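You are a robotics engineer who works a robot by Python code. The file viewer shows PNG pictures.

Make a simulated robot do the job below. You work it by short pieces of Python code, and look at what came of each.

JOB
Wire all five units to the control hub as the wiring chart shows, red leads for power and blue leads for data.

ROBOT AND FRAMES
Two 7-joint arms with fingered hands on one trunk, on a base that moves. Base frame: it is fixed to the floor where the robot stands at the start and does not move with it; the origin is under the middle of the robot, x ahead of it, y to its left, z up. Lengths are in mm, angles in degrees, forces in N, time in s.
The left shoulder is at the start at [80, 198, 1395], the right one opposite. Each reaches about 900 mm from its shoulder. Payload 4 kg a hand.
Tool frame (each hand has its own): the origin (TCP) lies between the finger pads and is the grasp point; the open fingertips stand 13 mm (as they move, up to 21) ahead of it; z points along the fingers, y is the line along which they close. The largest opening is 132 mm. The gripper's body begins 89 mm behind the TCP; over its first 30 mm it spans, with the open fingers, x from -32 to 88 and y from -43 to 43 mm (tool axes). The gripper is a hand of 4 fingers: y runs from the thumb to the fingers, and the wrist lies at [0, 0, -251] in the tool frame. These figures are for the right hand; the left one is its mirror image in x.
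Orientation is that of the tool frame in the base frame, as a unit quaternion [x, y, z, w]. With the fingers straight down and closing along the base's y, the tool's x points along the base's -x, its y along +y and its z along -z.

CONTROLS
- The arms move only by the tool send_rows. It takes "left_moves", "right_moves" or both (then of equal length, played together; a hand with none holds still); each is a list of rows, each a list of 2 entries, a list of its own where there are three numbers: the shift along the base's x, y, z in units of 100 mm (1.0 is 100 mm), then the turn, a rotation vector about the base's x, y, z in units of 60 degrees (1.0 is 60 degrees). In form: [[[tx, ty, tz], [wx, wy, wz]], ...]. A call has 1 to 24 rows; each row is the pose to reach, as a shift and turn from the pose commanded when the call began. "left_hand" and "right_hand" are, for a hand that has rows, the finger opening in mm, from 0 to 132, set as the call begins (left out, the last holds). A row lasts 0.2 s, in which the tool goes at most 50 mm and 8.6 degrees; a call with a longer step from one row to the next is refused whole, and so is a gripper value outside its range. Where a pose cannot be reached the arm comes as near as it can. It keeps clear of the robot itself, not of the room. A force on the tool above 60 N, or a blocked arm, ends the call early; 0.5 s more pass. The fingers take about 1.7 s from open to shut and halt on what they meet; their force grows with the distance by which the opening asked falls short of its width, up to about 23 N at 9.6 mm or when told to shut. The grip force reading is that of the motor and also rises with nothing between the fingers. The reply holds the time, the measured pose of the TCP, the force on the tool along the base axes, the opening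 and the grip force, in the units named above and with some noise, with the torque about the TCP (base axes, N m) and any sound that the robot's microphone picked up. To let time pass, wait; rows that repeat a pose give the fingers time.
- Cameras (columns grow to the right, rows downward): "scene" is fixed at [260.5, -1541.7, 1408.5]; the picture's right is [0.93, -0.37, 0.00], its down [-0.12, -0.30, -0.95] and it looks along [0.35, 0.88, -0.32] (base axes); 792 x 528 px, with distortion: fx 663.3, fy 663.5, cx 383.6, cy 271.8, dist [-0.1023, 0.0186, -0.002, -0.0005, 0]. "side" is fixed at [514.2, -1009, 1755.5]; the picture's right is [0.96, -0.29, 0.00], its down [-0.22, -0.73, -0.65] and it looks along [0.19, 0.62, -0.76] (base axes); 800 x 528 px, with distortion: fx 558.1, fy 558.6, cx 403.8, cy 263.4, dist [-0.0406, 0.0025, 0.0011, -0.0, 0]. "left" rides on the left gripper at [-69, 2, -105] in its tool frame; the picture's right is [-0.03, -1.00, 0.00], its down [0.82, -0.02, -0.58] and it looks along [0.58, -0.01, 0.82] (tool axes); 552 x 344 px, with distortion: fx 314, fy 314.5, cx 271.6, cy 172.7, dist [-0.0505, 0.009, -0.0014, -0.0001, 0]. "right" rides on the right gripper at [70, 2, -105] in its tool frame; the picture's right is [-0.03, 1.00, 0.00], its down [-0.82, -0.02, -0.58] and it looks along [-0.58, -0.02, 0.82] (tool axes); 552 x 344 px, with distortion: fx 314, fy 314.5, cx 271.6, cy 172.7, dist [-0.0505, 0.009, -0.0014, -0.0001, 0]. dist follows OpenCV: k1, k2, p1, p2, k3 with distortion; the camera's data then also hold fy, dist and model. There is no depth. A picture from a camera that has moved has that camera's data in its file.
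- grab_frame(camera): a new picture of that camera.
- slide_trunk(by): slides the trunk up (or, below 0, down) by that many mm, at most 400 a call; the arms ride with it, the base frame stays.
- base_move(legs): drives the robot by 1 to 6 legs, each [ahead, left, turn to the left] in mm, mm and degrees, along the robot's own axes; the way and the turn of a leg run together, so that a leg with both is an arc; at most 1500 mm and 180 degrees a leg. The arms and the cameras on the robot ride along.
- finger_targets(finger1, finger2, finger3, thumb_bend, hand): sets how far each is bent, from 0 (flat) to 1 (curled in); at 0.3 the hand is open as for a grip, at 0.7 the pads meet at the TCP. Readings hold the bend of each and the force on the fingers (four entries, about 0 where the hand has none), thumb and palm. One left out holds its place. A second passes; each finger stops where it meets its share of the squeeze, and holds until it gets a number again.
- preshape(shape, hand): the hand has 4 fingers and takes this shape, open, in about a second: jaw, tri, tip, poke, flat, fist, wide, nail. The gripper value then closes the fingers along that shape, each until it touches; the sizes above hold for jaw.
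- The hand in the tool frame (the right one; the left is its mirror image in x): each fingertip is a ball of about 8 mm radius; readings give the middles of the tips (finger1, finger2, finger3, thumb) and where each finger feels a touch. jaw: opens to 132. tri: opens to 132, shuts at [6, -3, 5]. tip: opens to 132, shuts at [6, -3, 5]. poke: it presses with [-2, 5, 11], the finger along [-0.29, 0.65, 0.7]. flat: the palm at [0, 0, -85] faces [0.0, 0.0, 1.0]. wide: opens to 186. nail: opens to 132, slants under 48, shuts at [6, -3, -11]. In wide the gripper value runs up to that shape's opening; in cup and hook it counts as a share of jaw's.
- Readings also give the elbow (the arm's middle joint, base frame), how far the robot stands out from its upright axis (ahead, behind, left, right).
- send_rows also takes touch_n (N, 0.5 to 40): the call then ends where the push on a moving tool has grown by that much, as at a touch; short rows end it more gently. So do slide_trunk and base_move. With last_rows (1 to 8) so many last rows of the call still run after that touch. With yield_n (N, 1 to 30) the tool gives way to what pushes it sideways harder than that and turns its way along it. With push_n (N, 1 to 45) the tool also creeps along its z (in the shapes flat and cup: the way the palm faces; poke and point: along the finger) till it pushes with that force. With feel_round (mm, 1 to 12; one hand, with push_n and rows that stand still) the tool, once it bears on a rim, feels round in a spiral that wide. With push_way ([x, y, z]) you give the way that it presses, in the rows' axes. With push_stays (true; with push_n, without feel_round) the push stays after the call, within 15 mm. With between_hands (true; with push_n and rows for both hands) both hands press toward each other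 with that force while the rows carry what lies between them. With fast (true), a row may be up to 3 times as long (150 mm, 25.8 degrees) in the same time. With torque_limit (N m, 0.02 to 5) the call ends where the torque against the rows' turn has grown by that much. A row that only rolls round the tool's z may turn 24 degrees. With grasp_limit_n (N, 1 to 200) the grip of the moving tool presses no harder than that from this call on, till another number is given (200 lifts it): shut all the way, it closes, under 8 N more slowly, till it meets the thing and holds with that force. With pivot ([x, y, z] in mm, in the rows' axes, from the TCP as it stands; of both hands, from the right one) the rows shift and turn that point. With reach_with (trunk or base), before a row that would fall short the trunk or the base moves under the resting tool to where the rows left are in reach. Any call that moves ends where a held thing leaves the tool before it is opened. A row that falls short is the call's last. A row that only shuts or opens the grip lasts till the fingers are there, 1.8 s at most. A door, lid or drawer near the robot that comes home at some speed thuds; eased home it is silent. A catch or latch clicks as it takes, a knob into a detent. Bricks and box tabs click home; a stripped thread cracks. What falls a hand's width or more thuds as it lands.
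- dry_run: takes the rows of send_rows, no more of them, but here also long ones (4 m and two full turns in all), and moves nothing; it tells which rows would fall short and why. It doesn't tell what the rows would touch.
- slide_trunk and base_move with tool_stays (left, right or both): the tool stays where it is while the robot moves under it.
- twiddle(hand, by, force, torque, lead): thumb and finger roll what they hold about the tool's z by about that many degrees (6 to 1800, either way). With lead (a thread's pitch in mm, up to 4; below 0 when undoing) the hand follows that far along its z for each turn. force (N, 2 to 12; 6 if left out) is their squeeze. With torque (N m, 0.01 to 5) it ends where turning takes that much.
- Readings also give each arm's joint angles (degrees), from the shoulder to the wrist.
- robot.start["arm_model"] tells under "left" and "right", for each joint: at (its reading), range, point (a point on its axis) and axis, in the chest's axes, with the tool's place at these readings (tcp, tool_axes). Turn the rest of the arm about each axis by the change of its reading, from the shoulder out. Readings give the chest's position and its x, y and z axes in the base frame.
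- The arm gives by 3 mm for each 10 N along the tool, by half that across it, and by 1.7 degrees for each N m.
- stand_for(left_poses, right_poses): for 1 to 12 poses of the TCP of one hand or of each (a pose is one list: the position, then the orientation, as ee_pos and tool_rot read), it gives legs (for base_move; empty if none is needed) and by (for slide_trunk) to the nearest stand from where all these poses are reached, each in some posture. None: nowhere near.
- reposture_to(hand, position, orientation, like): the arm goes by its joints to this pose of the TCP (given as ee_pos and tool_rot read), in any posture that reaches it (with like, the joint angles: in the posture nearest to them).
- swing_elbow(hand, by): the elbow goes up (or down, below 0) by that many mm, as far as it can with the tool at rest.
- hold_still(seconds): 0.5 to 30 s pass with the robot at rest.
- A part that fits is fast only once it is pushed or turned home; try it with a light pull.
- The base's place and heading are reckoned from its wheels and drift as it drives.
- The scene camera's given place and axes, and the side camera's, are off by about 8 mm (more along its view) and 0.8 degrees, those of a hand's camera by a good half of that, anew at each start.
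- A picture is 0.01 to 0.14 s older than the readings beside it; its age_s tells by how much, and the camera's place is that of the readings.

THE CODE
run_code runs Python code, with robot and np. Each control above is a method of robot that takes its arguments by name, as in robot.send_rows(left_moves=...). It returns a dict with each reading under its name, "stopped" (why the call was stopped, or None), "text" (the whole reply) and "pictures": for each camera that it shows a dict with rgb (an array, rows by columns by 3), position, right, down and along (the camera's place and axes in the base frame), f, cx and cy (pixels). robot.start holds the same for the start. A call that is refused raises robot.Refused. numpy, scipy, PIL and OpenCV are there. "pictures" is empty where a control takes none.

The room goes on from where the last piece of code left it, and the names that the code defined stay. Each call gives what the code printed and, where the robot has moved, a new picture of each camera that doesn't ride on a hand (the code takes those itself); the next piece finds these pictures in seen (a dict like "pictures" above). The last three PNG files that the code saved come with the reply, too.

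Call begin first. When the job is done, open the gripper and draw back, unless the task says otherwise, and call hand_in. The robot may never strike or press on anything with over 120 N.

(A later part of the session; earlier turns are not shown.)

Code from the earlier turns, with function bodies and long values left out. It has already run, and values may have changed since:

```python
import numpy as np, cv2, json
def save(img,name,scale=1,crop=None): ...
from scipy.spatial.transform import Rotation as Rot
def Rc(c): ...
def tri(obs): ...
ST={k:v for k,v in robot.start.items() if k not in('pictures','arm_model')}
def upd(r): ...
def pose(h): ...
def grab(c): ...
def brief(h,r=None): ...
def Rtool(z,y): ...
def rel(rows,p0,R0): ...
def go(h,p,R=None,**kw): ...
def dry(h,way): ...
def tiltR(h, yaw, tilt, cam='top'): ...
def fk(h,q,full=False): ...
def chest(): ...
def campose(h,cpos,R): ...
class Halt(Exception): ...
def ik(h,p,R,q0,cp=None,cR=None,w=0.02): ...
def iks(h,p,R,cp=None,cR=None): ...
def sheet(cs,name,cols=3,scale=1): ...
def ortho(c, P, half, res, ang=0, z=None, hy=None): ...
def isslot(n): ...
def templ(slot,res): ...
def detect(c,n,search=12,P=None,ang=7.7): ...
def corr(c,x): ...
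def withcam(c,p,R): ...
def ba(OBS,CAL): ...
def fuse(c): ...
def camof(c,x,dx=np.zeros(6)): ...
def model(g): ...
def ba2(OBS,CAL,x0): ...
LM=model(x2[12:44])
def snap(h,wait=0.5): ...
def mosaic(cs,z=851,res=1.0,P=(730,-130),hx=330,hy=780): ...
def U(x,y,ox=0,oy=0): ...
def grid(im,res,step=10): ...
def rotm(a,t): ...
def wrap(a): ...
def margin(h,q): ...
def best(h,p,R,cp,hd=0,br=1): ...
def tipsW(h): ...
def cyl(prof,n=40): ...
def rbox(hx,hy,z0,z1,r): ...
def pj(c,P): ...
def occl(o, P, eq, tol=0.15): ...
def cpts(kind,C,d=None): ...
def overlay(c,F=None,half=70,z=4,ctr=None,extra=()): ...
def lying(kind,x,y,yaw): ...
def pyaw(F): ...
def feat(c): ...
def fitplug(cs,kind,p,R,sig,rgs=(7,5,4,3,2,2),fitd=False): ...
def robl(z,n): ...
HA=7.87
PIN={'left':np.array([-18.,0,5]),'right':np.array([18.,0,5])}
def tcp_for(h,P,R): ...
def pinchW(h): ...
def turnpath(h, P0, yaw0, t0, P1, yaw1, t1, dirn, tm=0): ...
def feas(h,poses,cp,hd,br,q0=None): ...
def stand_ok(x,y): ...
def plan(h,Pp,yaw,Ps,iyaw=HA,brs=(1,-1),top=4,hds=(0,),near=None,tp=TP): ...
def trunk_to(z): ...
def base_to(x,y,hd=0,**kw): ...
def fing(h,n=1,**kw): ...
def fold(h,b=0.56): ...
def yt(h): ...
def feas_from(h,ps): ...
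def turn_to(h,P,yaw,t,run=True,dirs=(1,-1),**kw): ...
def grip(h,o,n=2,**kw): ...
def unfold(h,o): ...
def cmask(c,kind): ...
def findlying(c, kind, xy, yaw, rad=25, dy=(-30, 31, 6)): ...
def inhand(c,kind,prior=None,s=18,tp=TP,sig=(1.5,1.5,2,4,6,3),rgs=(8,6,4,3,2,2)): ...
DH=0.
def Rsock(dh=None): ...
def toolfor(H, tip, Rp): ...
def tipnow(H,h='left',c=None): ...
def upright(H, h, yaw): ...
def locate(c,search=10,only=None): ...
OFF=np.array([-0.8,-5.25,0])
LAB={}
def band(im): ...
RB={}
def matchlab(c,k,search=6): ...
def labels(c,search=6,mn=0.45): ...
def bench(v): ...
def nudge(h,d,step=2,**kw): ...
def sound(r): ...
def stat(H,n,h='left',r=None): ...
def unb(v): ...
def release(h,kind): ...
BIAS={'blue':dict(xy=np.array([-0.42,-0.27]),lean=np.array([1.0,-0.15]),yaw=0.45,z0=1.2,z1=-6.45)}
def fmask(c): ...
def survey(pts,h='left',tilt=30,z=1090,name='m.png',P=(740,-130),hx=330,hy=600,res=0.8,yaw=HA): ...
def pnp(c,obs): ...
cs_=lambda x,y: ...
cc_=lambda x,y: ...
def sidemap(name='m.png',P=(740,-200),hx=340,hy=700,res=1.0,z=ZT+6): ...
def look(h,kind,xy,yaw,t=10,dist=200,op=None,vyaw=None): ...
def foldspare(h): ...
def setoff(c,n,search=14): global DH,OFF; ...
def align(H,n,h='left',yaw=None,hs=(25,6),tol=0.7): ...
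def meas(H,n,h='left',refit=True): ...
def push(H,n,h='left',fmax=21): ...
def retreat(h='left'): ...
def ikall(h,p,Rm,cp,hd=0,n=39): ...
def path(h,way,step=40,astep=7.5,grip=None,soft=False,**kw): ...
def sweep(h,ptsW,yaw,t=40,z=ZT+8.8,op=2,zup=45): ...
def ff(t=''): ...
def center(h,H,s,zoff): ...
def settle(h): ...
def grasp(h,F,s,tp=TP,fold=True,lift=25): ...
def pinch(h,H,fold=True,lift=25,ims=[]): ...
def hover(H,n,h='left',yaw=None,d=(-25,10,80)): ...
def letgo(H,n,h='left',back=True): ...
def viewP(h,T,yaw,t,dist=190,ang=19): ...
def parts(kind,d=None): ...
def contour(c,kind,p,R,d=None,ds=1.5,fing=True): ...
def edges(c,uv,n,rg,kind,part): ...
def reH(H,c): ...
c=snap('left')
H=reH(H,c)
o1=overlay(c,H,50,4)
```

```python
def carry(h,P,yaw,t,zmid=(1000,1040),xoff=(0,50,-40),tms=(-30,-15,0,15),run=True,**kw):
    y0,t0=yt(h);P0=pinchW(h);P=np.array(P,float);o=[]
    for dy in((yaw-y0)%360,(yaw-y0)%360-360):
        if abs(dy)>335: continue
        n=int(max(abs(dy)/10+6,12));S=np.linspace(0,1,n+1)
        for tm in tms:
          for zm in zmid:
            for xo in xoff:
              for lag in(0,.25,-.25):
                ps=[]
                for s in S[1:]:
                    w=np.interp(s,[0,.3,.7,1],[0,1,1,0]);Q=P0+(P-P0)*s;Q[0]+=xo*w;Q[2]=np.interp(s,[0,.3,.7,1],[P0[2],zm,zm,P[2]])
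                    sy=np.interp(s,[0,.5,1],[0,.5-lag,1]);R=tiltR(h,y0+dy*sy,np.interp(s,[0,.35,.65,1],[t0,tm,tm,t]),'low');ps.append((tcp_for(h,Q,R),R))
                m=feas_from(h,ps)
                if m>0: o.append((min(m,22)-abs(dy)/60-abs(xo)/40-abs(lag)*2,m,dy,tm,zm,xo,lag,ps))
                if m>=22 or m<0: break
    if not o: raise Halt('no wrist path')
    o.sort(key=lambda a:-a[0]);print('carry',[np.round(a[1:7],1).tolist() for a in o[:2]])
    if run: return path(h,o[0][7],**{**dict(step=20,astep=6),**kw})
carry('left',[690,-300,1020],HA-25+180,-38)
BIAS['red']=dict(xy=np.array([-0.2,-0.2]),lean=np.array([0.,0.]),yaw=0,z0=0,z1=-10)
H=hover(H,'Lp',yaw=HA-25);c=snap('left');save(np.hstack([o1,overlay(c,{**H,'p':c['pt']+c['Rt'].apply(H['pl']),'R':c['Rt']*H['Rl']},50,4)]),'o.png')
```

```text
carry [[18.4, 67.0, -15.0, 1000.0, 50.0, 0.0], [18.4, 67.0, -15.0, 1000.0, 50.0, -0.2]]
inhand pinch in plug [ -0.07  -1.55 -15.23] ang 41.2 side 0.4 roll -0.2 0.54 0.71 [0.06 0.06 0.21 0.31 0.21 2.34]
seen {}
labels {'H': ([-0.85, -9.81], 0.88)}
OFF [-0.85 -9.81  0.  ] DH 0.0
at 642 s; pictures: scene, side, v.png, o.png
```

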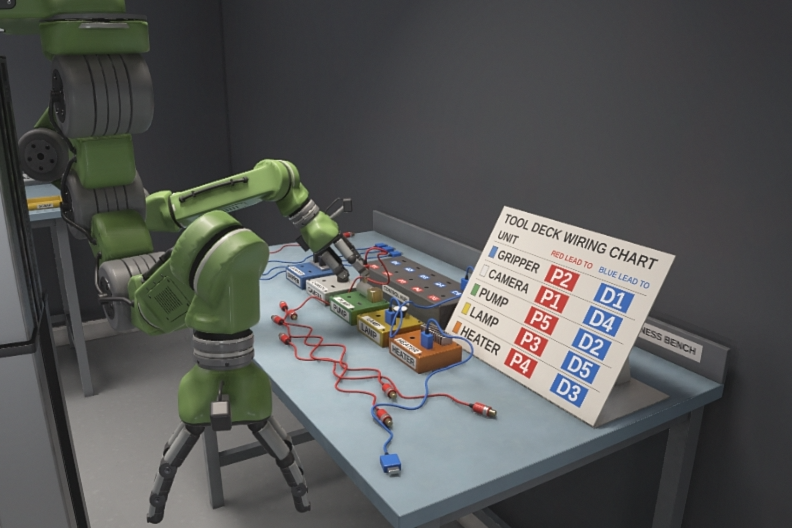

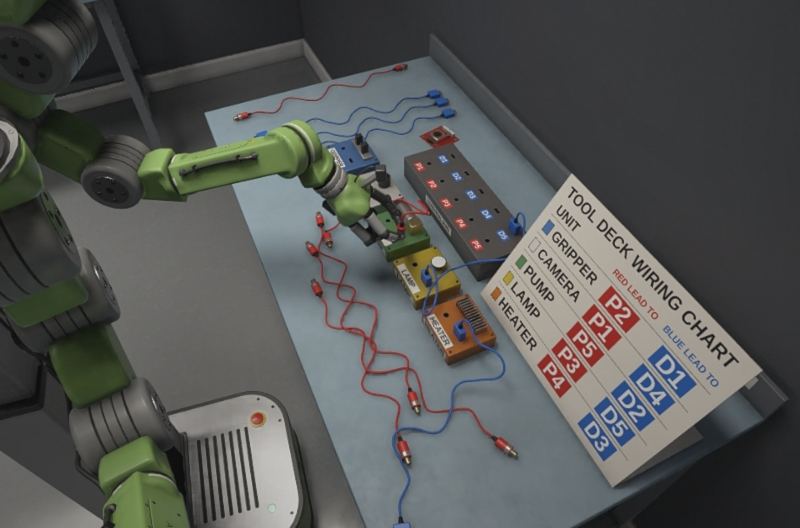

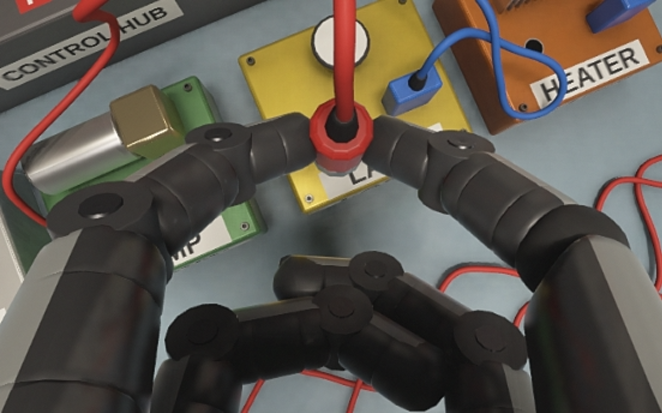

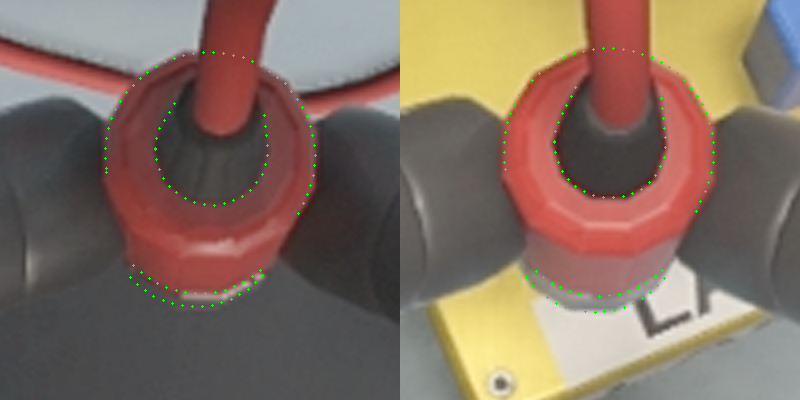

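```python
def meas(H,n,h='left',refit=True):
    import io,contextlib
    c=snap(h,0.6);F=bench(np.array(ST[h+'_mean force']))
    if refit:
        with contextlib.redirect_stdout(io.StringIO()): H=inhand(c,H['kind'],(H['pl'],H['Rl']),sig=(1,1,1 if H['kind']=='blue' else .15,3,6,3),rgs=(5,3,2,2))
    k=n if n in LAB else n[0];m=matchlab(c,k,4);off=m[0] if m and m[1]>.4 else OFF
    e=bench(tipnow(H,c=c)-LM[n]-off);Rw=(c['Rt']*H['Rl']).as_matrix();H['lean']=bench(Rw[:,2])[:2]*57.3;H['F']=F;a=H['Rl'].as_matrix()[:,2]
    print('  err',np.round(e,1),'lab',None if m is None else round(m[1],2),'lean',np.round(H['lean'],1),('yaw %.1f'%(bench(Rw[:,1])[0]*57.3)) if H['kind']=='blue' else '','F',np.round(F,1),'s',round(H['Rl'].inv().apply(PIN[h]-H['pl'])[2],1),'ang',round(np.degrees(np.arctan2(abs(a[0]),a[2])),1),'fit',H['good'],'ff',np.round(ST[h+'_finger forces'][:5]).astype(int));return H,e,c
_upright0=upright
def upright(H,h,yaw):
    if H['kind']=='blue': return _upright0(H,h,yaw)
    Rp=tiltR(h,yaw,40,'top')*H['Rl'];a=Rp.as_matrix()[:,2];v=np.cross(a,[0,0,-1]);return Rot.from_rotvec(v/np.linalg.norm(v)*np.arcsin(np.linalg.norm(v)))*Rp
H=align(H,'Lp',yaw=HA-25)
```

```text
err [-1.7 -0.7 24.3] lab 0.51 lean [0.3 0.2]  F [ 0.1  0.2 -0.1] s -15.2 ang 41.2 fit 0.72 ff [21  0  0  0 21]
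  err [0.4 1.  6.4] lab 0.37 lean [ 0.2 -0.4]  F [-0.1  0.1 -0.2] s -15.1 ang 41.1 fit 0.66 ff [21  0  0  0 21]
  err [-3.1 -2.1  6.1] lab 0.42 lean [-0.  -0.2]  F [ 0.   0.1 -0.4] s -15.1 ang 41.3 fit 0.61 ff [21  0  0  0 21]
  err [2.2 1.  5.2] lab 0.39 lean [-0.  -0.3]  F [0.3 0.3 0.1] s -15.1 ang 41.3 fit 0.64 ff [21  0  0  0 21]
  err [-0.3  0.3  5.2] lab 0.38 lean [ 0.  -0.4]  F [-0.3 -0.3 -0.5] s -15.1 ang 41.2 fit 0.65 ff [21  0  0  0 21]
at 651 s; pictures: scene, side, l.png, o.png
```

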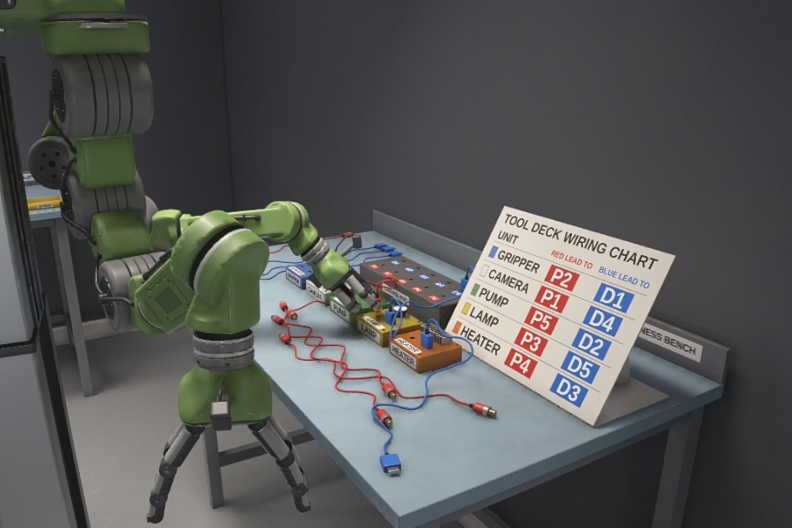

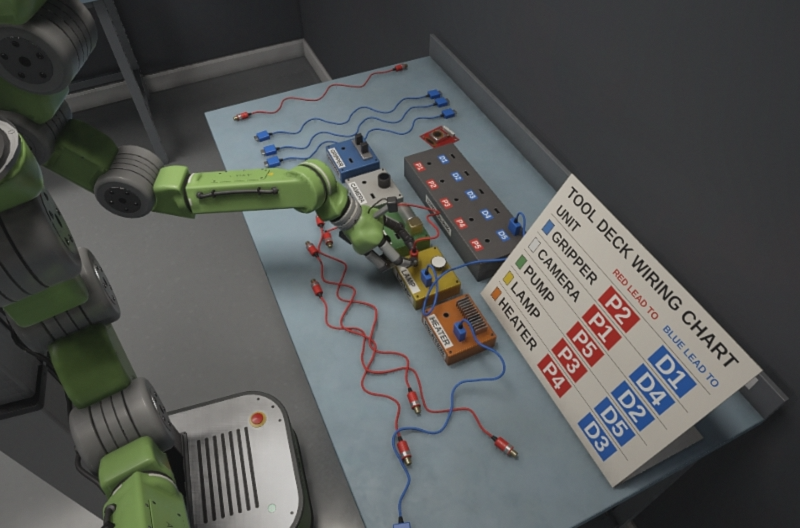

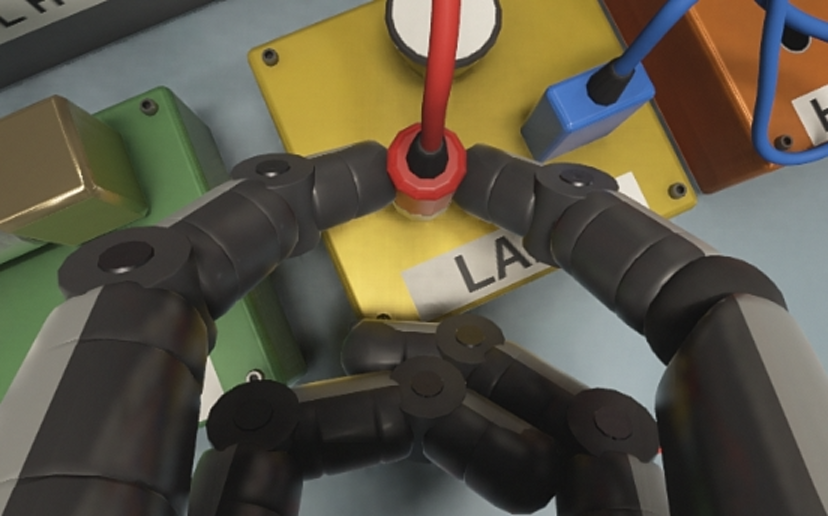

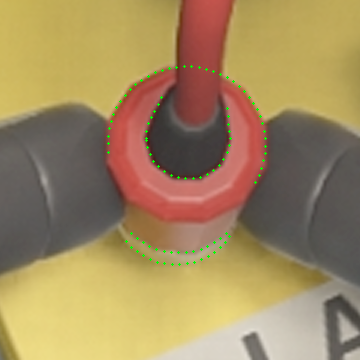

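```python
def fmask(c,gr=0):
    m=np.ones((344,552),np.uint8)*255
    if 'pt' not in c or not len(c['tips']): return m
    for ft,sg in zip(c['tips'],(1,1,-1,-1)):
        root=np.array([ft[0],sg*36,-85.]);kn=np.array([ft[0],sg*max(42,abs(ft[1])*.6+38),-42. if ft[2]>-10 else -38])
        for a,b in((ft,kn),(kn,root)):
            for u in np.linspace(0,1,14):
                q=Rc(c).T@(c['pt']+c['Rt'].apply(a+(b-a)*u)-c['position']);d=q[2]
                if d>15: cv2.circle(m,(int(c['cx']+314*q[0]/d),int(c['cy']+314*q[1]/d)),int(314*(gr+(9.5+min(u*12,4) if a is ft else 15))/d),0,-1)
    return m
def matchlab(c,k,search=6):
    P,hx,hy,_=LAB[k]
    if (P-c['position'])@c['along']<40: return None
    uv=pj(c,(P+OFF)[None])[0]
    if not(5<uv[0]<547 and 5<uv[1]<339): return None
    if 'fm' not in c: c['fm']=fmask(c)
    im,W=ortho(c,P+OFF,hx+search+5,0.25,HA+DH,hy=hy+search+5);m=(ortho({**c,'rgb':c['fm']},P+OFF,hx+search+5,0.25,HA+DH,hy=hy+search+5)[0]>200).astype(np.float32)[20:-20,20:-20]
    b=band(im)[20:-20,20:-20]*m;W=W[20:-20,20:-20];t=RB[k];one=np.ones_like(t)
    et=cv2.matchTemplate(m,t*t,cv2.TM_CCORR)
    if et.mean()<0.2*(t*t).sum(): return None
    s=cv2.matchTemplate(b,t,cv2.TM_CCORR)/np.sqrt(np.maximum(et*cv2.matchTemplate(b*b,one,cv2.TM_CCORR),1e-6));i,j=np.unravel_index(s.argmax(),s.shape)
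    if i in(0,s.shape[0]-1) or j in(0,s.shape[1]-1): return None
    di=0.5*(s[i-1,j]-s[i+1,j])/(s[i-1,j]-2*s[i,j]+s[i+1,j]); dj=0.5*(s[i,j-1]-s[i,j+1])/(s[i,j-1]-2*s[i,j]+s[i,j+1])
    Q=W[i+t.shape[0]//2,j+t.shape[1]//2]+di*(W[1,0]-W[0,0])+dj*(W[0,1]-W[0,0]);return Q-P,float(s[i,j])
c=snap('left');print(matchlab(c,'L',4),OFF);locate(c,4)
im=c['rgb'].copy();im[c['fm']==0]//=2;im[c['fm']==0,1]+=60;save(im,'v.png')
m=matchlab(c,'L',4)
if m[1]>.6: OFF=m[0]*[1,1,0];H=align(H,'Lp',yaw=HA-25,hs=(5,))
```

```text
(array([ 1.78, -8.16,  0.  ]), 0.7196865081787109) [-0.85 -9.81  0.  ]
seen {'Hp': [0.48, -8.33]}
  err [-1.   0.6  7.1] lab 0.67 lean [0.2 0.2]  F [-0.1  0.1  0. ] s -15.1 ang 41.3 fit 0.62 ff [21  0  0  0 21]
  err [-0.3 -0.3  5.4] lab 0.68 lean [0.1 0.4]  F [-0.3  0.1 -0.1] s -15.1 ang 41.4 fit 0.64 ff [21  0  0  0 21]
at 654 s; pictures: scene, side, v.png, l.png, o.png
```

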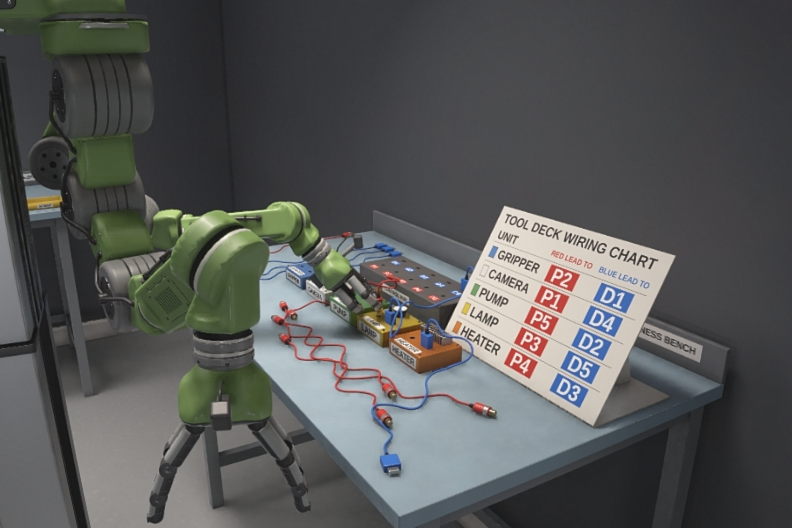

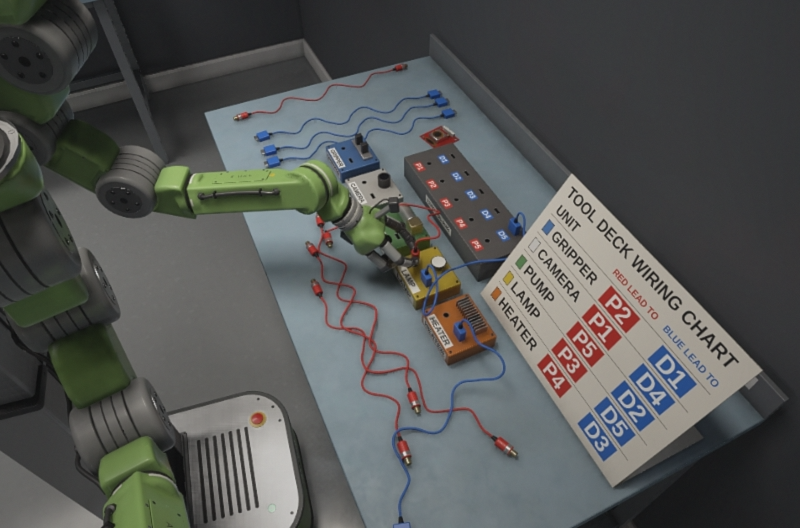

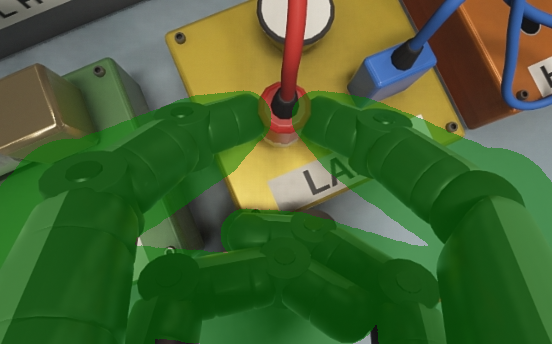

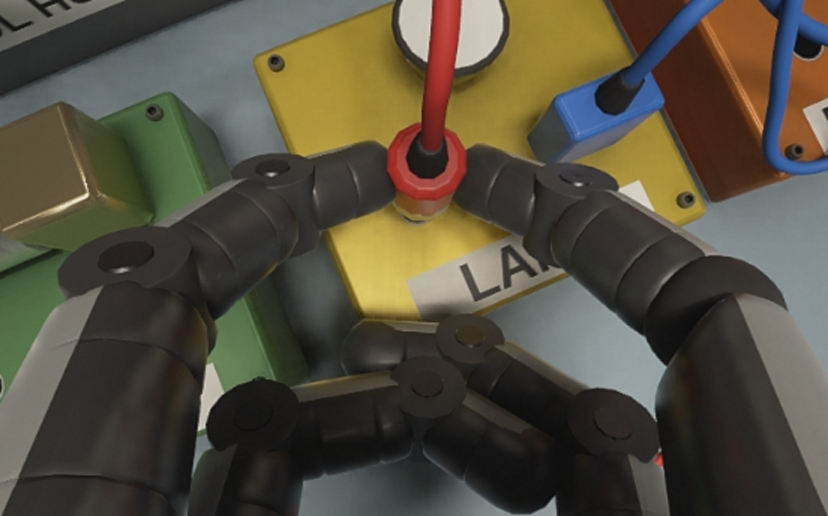

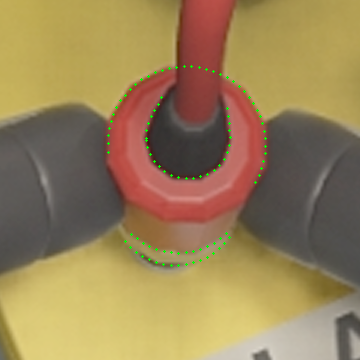

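```python
H,ok=push(H,'Lp')
```

```text
err [-0.7  0.5 -0. ] lab 0.68 lean [-1.4  1.2]  F [-0.5  0.1  1.1] s -15.2 ang 43.1 fit 0.66 ff [22  0  0  0 22]
  err [-0.7  0.7 -0.2] lab 0.68 lean [-1.5  0.8]  F [-1.3 -0.4  3.9] s -15.2 ang 43.3 fit 0.66 ff [22  0  0  0 22]
  err [-0.8  0.7 -2.9] lab 0.67 lean [-0.9  1.5]  F [0.  1.3 6. ] s -15.1 ang 43.1 fit 0.67 ff [23  0  0  0 22]
  err [-1.   0.5 -4.5] lab 0.65 lean [-1.2  0.5]  F [-1.   0.4  9.1] s -15.0 ang 43.0 fit 0.63 ff [23  0  0  0 23]
  err [-0.8  0.7 -6.2] lab 0.59 lean [-0.5  0.6]  F [-0.3  0.1 11.2] s -14.9 ang 42.6 fit 0.65 ff [24  0  0  0 23]
  err [-0.6  0.5 -7. ] lab 0.6 lean [-0.6  1.3]  F [-0.5  0.3 14.3] s -14.8 ang 43.0 fit 0.63 ff [24  0  0  0 23]
  err [-0.9  0.4 -7.5] lab 0.64 lean [-1.8  2.1]  F [ 0.6 -0.2 18.5] s -14.7 ang 44.5 fit 0.7 ff [25  0 19  0 22]
['heard: snap']
  err [-0.7  0.6 -7.9] lab 0.58 lean [-2.   2.7]  F [-0.   0.  21.7] s -14.7 ang 44.9 fit 0.7 ff [25  0 23  0 22]
HOME z -7.5 -7.9
at 668 s; pictures: scene, side, o.png
```

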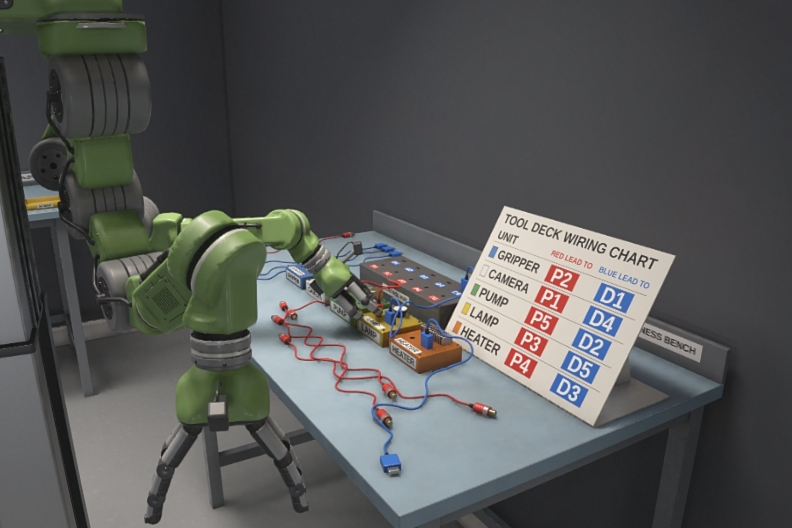

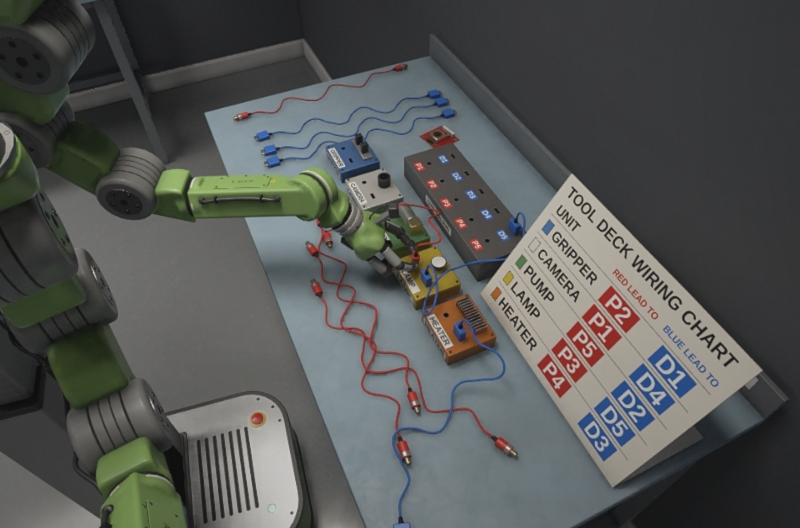

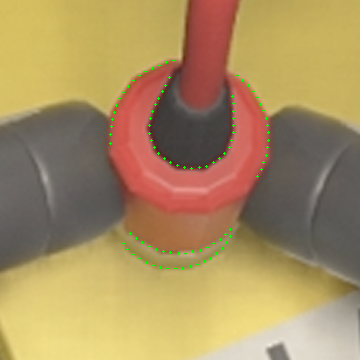

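```python
c=letgo(H,'Lp')
turn_to('left',LM['Lp']+OFF+unb([-45,0,45]),HA+180,-68)
c=snap('left');setoff(c,'Lp',6)
Fs=fitplug([c],'red',LM['Lp']+OFF,Rsock(),[.5,.5,3,1,1,.1],rgs=(4,3,2,2));print('red shoulder',bench(Fs['p']-LM['Lp']-OFF),Fs['good'])
Fb=fitplug([c],'blue',LM['Ld']+OFF,Rsock(),[.5,.5,3,1,1,.5],rgs=(4,3,2,2));print('blue shoulder',bench(Fb['p']-LM['Ld']-OFF),Fb['good'])
save(c,'l.png',2);save(np.hstack([overlay(c,Fs,55,4),overlay(c,Fb,55,4)]),'o.png')
```

```text
err [-0.6  0.5 -7.4] lab 0.56 lean [-0.8  1.7]  F [ 1.3 -0.5 13.2] s -14.7 ang 43.1 fit 0.67 ff [24  0  0  0 22]
  err [-0.6  0.7 -7.7] lab 0.59 lean [-0.4  1.6]  F [-0.8 -0.3  4.3] s -14.8 ang 42.3 fit 0.65 ff [23  0  0  0 22]
  err [-0.7  0.7 -6.5] lab 0.58 lean [1.3 0.3]  F [ 1.7 -0.4 -2.2] s -14.8 ang 39.7 fit 0.68 ff [22  0  0  0 21]
open [-18.3, 26.3, 5.3] [-17.8, -25.9, 0.6] [0.0, 0.0, 0.1, 0.1, 0.0, 0.0] []
None [] [-0.47, -0.06, -0.01]
turn [(-1, 25, 0)]
Traceback (most recent call last):
  File "code75", line 3, in <module>
    turn_to('left',LM['Lp']+OFF+unb([-45,0,45]),HA+180,-68)
    ~~~~~~~^^^^^^^^^^^^^^^^^^^^^^^^^^^^^^^^^^^^^^^^^^^^^^^^
  File "code26", line 30, in turn_to
    if o[0][1]<=0: raise Halt('no wrist path')
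                   ^^^^^^^^^^^^^^^^^^^^^^^^^^^
Halt: no wrist path
at 682 s; pictures: scene, side, l.png
```

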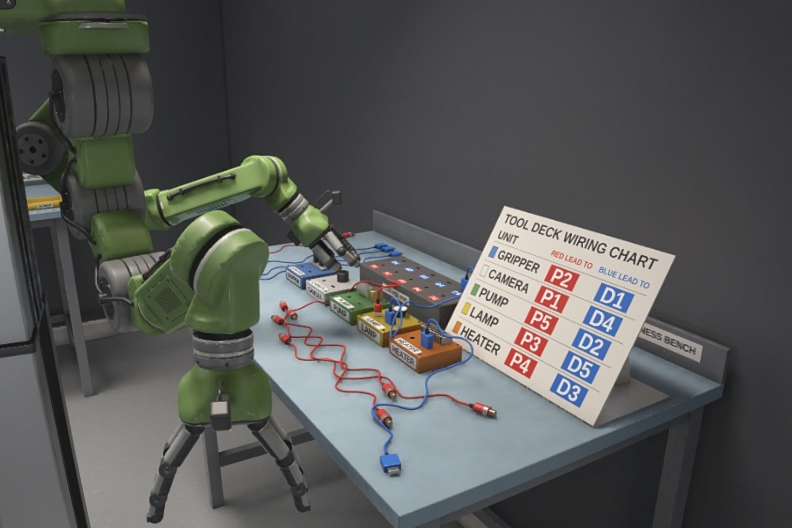

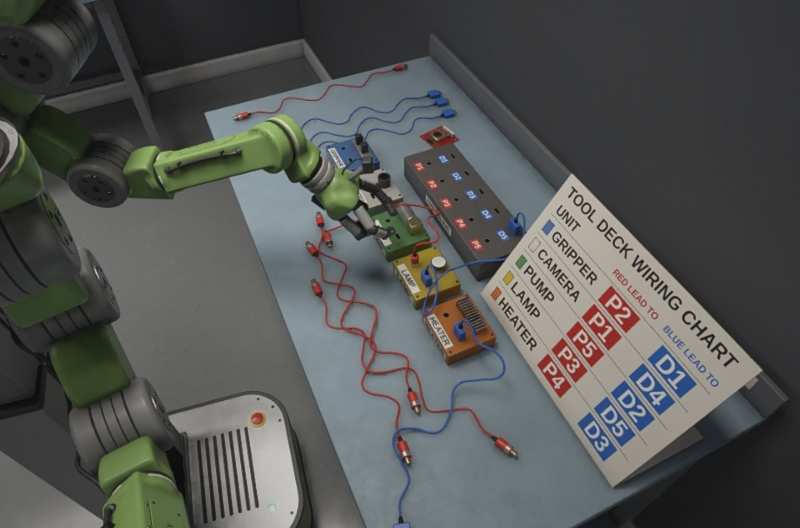

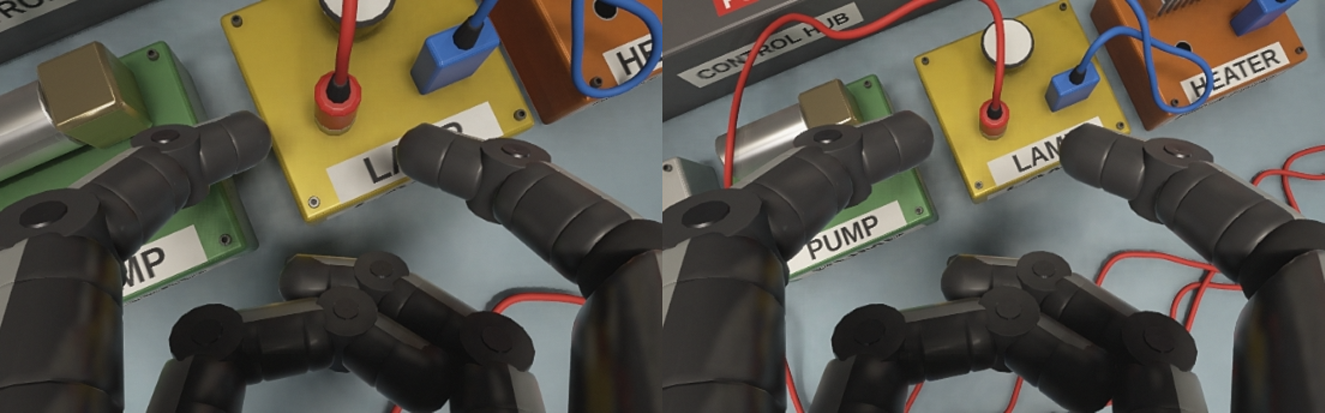

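```python
def seat(c,n):
    kind='blue' if isslot(n) else 'red';k=n if n in LAB else n[0];m=matchlab(c,k,5);off=m[0] if m and m[1]>.5 else OFF
    F=fitplug([c],kind,LM[n]+off,Rsock(),[.3,.3,3,1,1,.5],rgs=(4,3,2,2));print(n,'shoulder',bench(F['p']-LM[n]-off),'lean',bench(F['R'].as_matrix()[:,2])[:2]*57.3,F['good'],None if m is None else round(m[1],2));return F
turn_to('left',LM['Lp']+OFF+unb([-50,70,70]),HA+180-10,-45)
c=snap('left');setoff(c,'Lp',6)
Fs=seat(c,'Lp');Fb=seat(c,'Ld')
save(c,'l.png',1.5);save(np.hstack([overlay(c,Fs,45,5),overlay(c,Fb,45,5)]),'o.png')
```

```text
turn [(-1, 15, 0)]
Traceback (most recent call last):
  File "code76", line 5, in <module>
    turn_to('left',LM['Lp']+OFF+unb([-50,70,70]),HA+180-10,-45)
    ~~~~~~~^^^^^^^^^^^^^^^^^^^^^^^^^^^^^^^^^^^^^^^^^^^^^^^^^^^^
  File "code26", line 30, in turn_to
    if o[0][1]<=0: raise Halt('no wrist path')
                   ^^^^^^^^^^^^^^^^^^^^^^^^^^^
Halt: no wrist path
at 682 s; pictures: none, as the robot has not moved
```

```python
go('left',pose('left')[0]+[20,0,50]);base_to(60,-330)
cp,cR=chest();q=np.array([86,-15,45,85,120,140,-120.]);P,T=fk('right',q)
upd(robot.reposture_to(hand='right',position=(cp+cR@P).tolist(),orientation=Rot.from_matrix(cR@T).as_quat().tolist(),like=q.tolist()));grip('right',30);brief('right')
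turn_to('left',LM['Lp']+OFF+unb([-70,50,110]),HA+180,-50)
turn_to('left',LM['Lp']+OFF+unb([-70,50,55]),HA+180,-58)
c=snap('left');setoff(c,'Lp',12)
Fs=seat(c,'Lp');Fb=seat(c,'Ld')
save(c,'l.png',1.5);save(np.hstack([overlay(c,Fs,45,5),overlay(c,Fb,45,5)]),'o.png')
```

```text
base [57.0, -331.2, 0.4] chest [55.6, -331.8, 1372.5]
right t 688.0 pos [ 138.4 -919.   931.2] z [-0.09 -0.11 -0.99] y [-0.93  0.37  0.04] F [0.1, 0.5, 0.1] open 29.8 ff [0.1, 0.0, 0.1, 0.0, 0.0, 0.1] J [86.6, -19.4, 53.5, 80.4, 121.3, 138.7, -119.5] stop None
turn [(17, 25, 0)]
turn [(16, 0, 0)]
seen {'Up': [2.87, -8.4], 'Ud': [2.41, -8.55]}
labels {'L': ([1.16, -8.49], 0.86)}
OFF [ 1.5  -8.66  0.  ] DH -0.59
Lp shoulder [-0.53  0.18  0.65] lean [-0.91  1.26] 0.66 0.87
Ld shoulder [-0.6 -0.2  1. ] lean [-0.46 -0.08] 0.8 0.87
at 694 s; pictures: scene, side, l.png, o.png
```

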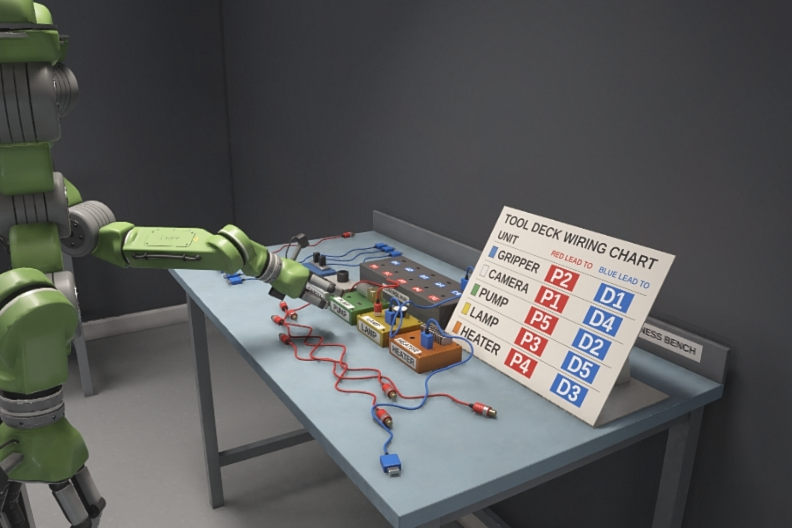

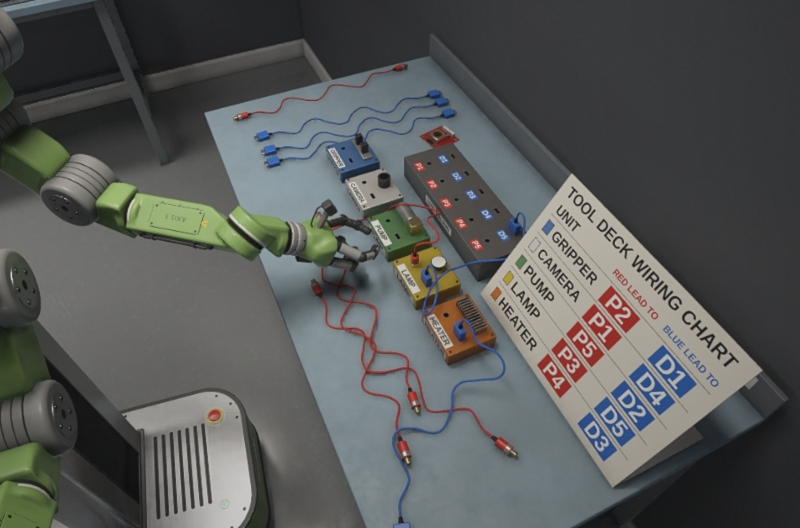

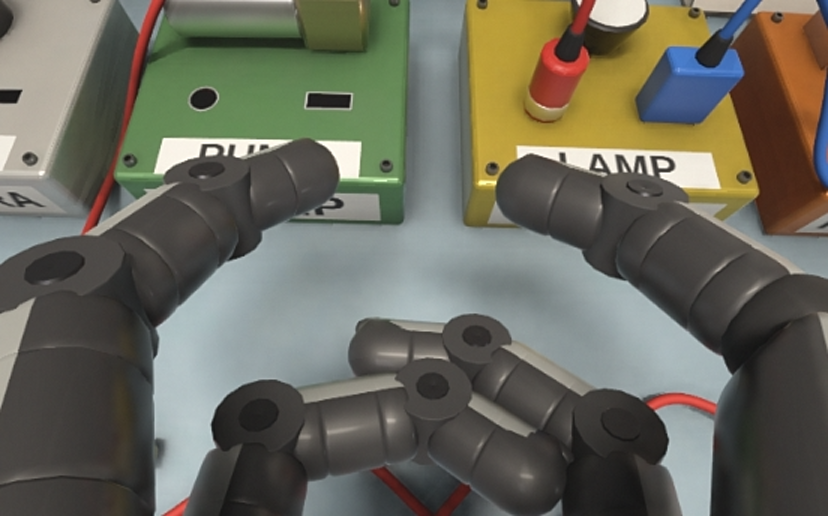

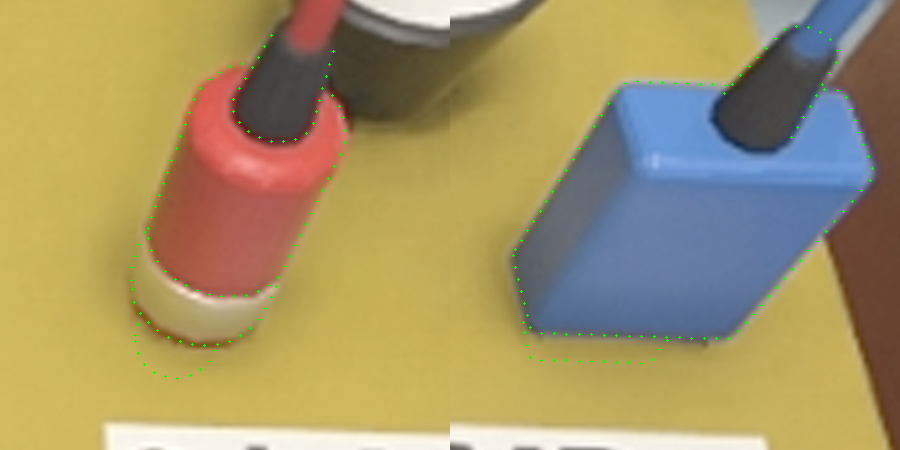

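```python
def pickstand(h,P,yaw,tp=50,top=5):
    R=tiltR(h,yaw,tp,'low');a=tcp_for(h,P,R);Rv=tiltR(h,yaw,25,'low');b=tcp_for(h,viewP(h,P,yaw,25,180),Rv);o=[]
    for cz in(1280,1330,1380,1420):
        for x in range(-150,301,50):
            for y in range(-850,751,70):
                if stand_ok(x,y):
                    m=min(best(h,a,R,[x,y,cz],0,-1)[0],best(h,b,Rv,[x,y,cz],0,-1)[0])
                    if m>8: o.append((round(float(m)),x,y,cz))
    o.sort(key=lambda a:-a[0]);print(o[:top])
pickstand('left',np.array([1000,174,860.]),5,top=10);pickstand('left',np.array([1000,267,860.]),0,top=6)
turn_to('left',[680,-250,1030],HA+180,-40);unfold('left',38)
carry('left',[690,-200,1080],5,25,step=40,astep=7.5);brief('left')
```

```text
[(47, 250, -80, 1280), (47, 250, -10, 1280), (44, 250, -150, 1280), (44, 300, -290, 1280), (42, 250, -150, 1330), (42, 250, -80, 1330), (42, 250, -10, 1330), (42, 300, -290, 1330), (39, 250, -220, 1280), (38, 250, -10, 1380)]
[(49, 250, -10, 1280), (45, 250, -80, 1280), (44, 250, -10, 1330), (40, 250, -80, 1330), (37, 250, -10, 1380), (36, 250, -80, 1380)]
turn [(18, 0, 0)]
carry [[21.1, -182.6, -15.0, 1000.0, 0.0, 0.0], [29.7, -182.6, 0.0, 1000.0, 50.0, 0.0]]
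left t 713.2 pos [ 705.4 -198.9 1091.8] z [ 0.42  0.04 -0.91] y [ 0.09 -1.   -0.01] F [-1.0, -0.4, 0.7] open 38.8 ff [0.1, 0.1, 0.1, 0.0, 0.0, 0.0] J [-9.3, 10.5, 56.6, 59.6, 39.5, -128.1, -32.8] stop None
at 713 s; pictures: scene, side
```

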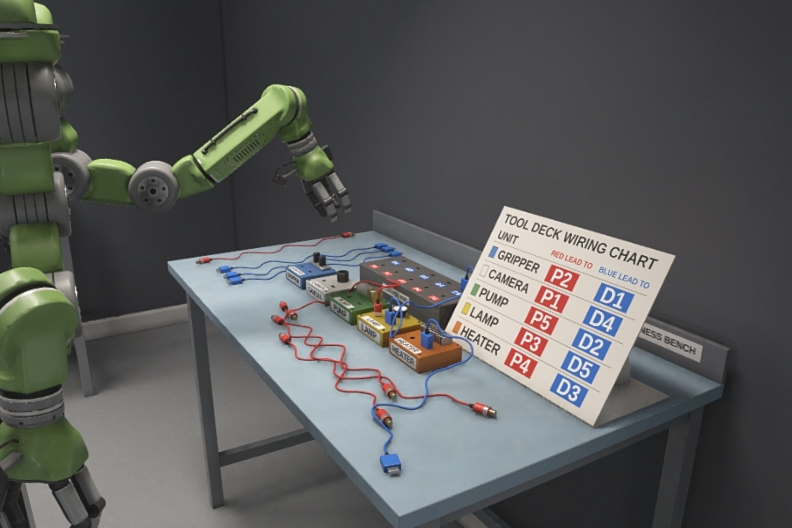

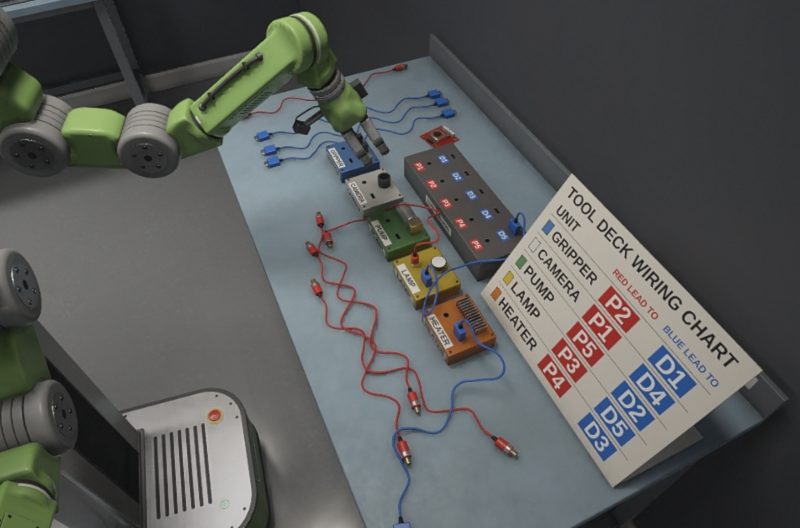

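```python
base_to(245,-100);trunk_to(1340)
F=look('left','blue',(1008,174),5,t=22,dist=185,op=35);save(F['c'],'v.png',1.2)
H=grasp('left',F,16.5,51)
```

```text
base [248.8, -94.3, 0.3] chest [251.8, -91.9, 1364.4]
turn [(36, 0, 0)]
turn [(40, 0, 0)]
lying [1025.23  162.68  858.37] 6.8 score 0.9 0.17 0.82
turn [(39, 2, 0)]
pre [ 0.55 -0.55 -0.36] 6.7 0.19 0.92
down False [ 0.9  -0.25 -0.94] [0.0, 0.0, 0.1, 0.0, 0.0, 0.0]
inhand pinch in plug [ -2.79  -0.39 -16.36] ang 38.4 side -0.1 roll 0.2 0.18 0.92 [0.05 0.03 0.16 0.16 0.13 0.16]
grip [20.7, 0.0, 0.1, 0.1, 20.6, 0.0] 22.6 [-17.9, 19.2, 4.1] [-18.0, -15.9, 3.4] 6.0 -3.9
grip [20.8, 0.0, 0.0, 0.0, 20.7, 0.0] 23.1 [-17.9, 19.2, 4.1] [-18.0, -15.9, 3.4] 6.0 -3.9
fold [18.0, 9.5, -15.2] [20.3, 0.1, 0.0, 0.0, 20.2, 0.0]
inhand pinch in plug [ -1.59   0.45 -14.46] ang 38.0 side -1.3 roll -1.5 0.39 0.88 [0.06 0.06 0.21 0.28 0.14 0.17]
at 742 s; pictures: scene, side, v.png, o.png
```

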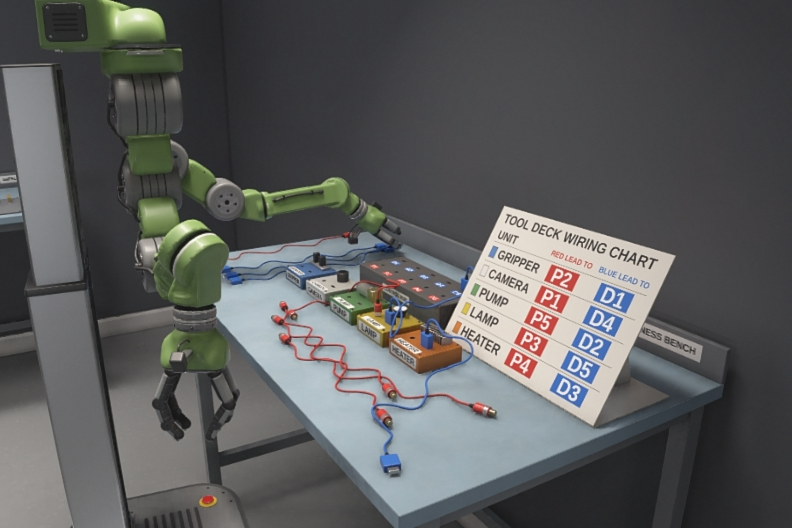

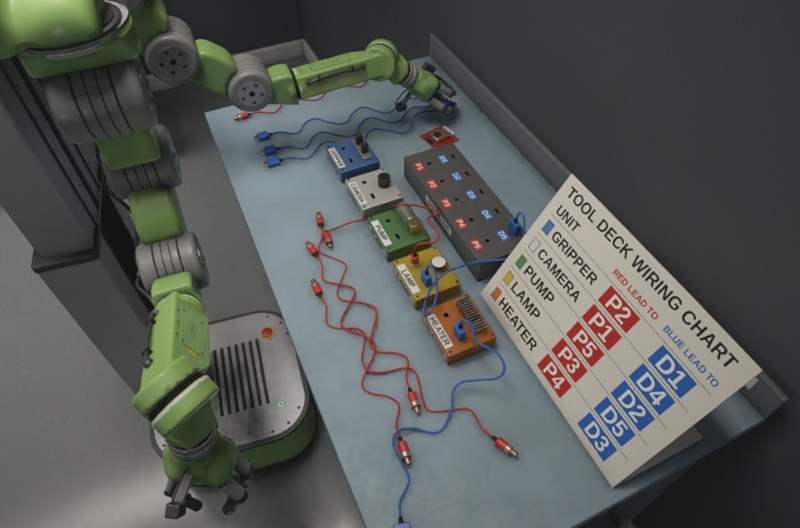

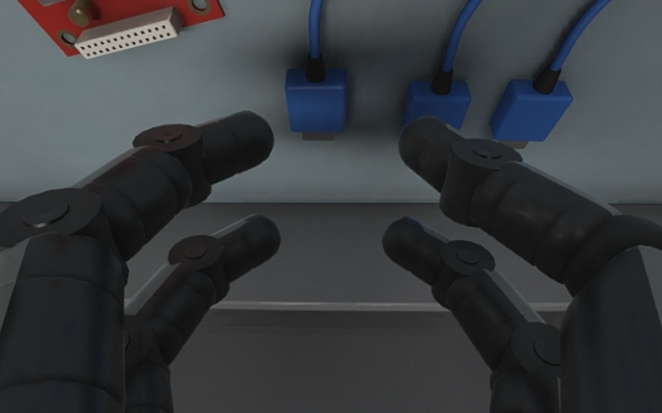

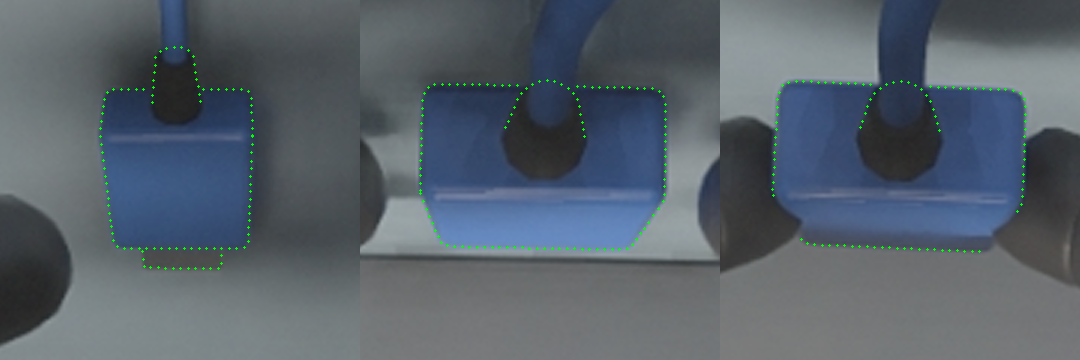

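```python
turn_to('left',[930,170,1010],5,40,step=20);turn_to('left',[860,160,1090],5,28,step=20)
trunk_to(1390);base_to(50,-330);brief('left')
a=grab('side')
carry('left',[600,-330,960],HA+180-30,-25,zmid=(1040,1070));brief('left')
save(a,'l.png',1.5,(180,20,560,330))
```

```text
turn [(47, -2, 0)]
turn [(29, 0, 0)]
base [54.6, -330.8, 0.2] chest [53.0, -331.1, 1390.3]
left t 751.1 pos [ 677.7  -75.2 1156.2] z [ 0.48  0.04 -0.88] y [ 0.08 -1.   -0.01] F [0.6, -1.1, -0.7] open 20.6 ff [20.3, 0.1, 0.0, 0.0, 20.4, 0.0] J [6.2, 5.2, 62.0, 66.9, 50.3, -133.9, -41.8] stop None
carry [[21.9, 153.4, 15.0, 1040.0, 50.0, 0.2], [20.7, 153.4, 0.0, 1040.0, 50.0, 0.2]]
left t 762.5 pos [ 583.4 -322.8  954.5] z [ 0.4  -0.15 -0.91] y [0.37 0.93 0.  ] F [0.5, -0.4, 0.1] open 20.5 ff [20.5, 0.0, 0.0, 0.1, 20.5, 0.0] J [-23.6, -27.6, 78.9, 50.1, 25.9, -90.9, 118.5] stop None
at 762 s; pictures: scene, side, l.png
```

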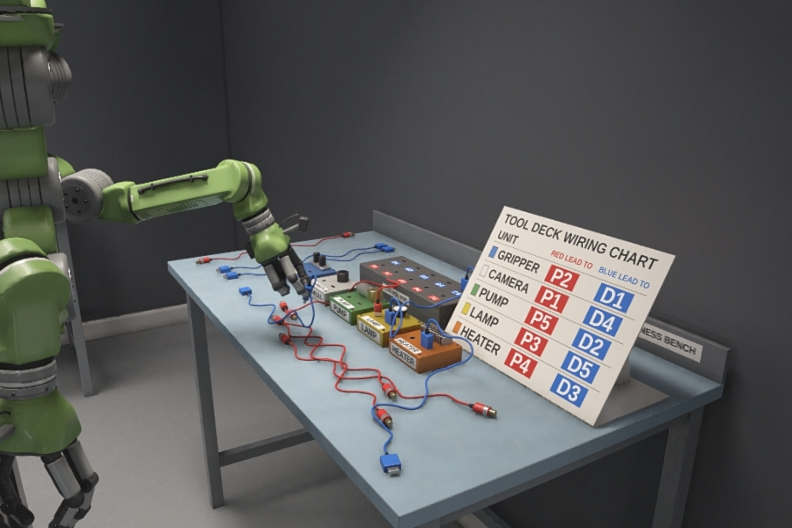

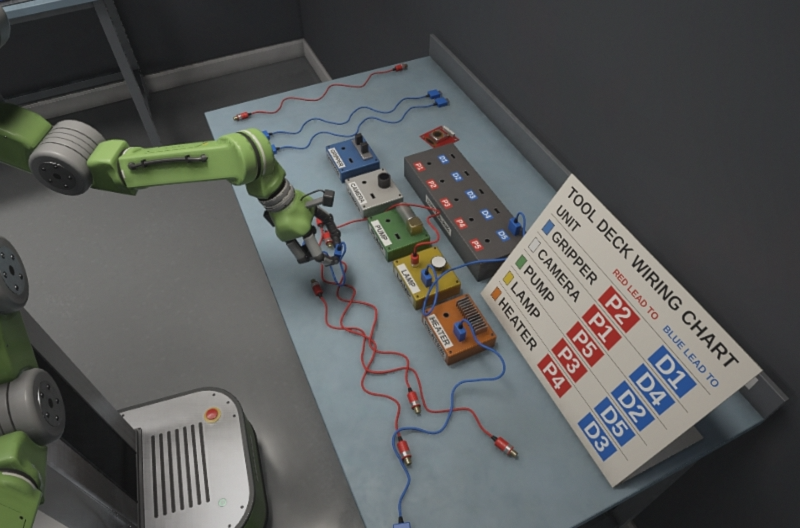

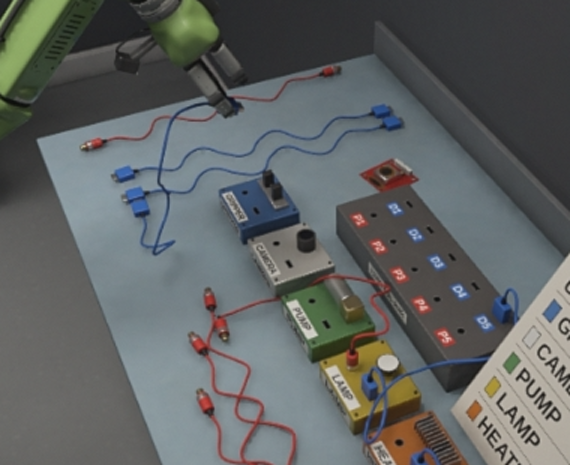

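```python
turn_to('left',[660,-200,1010],HA+180,-38,step=20)
H=hover(H,'Cd')
```

```text
turn [(27, 30, 0)]
inhand pinch in plug [ -1.63   0.56 -14.45] ang 39.1 side -0.9 roll -1.6 0.35 0.89 [0.06 0.06 0.2  0.27 0.14 0.16]
seen {'Gp': [8.16, -15.15], 'Gd': [7.42, -15.17], 'Up': [4.48, -15.83], 'Ud': [3.79, -16.11]}
labels {'G': ([-9.57, -18.02], 1.0), 'C': ([5.49, -15.08], 0.88)}
OFF [  5.58 -15.58   0.  ] DH -0.79
at 767 s; pictures: scene, side, v.png
```

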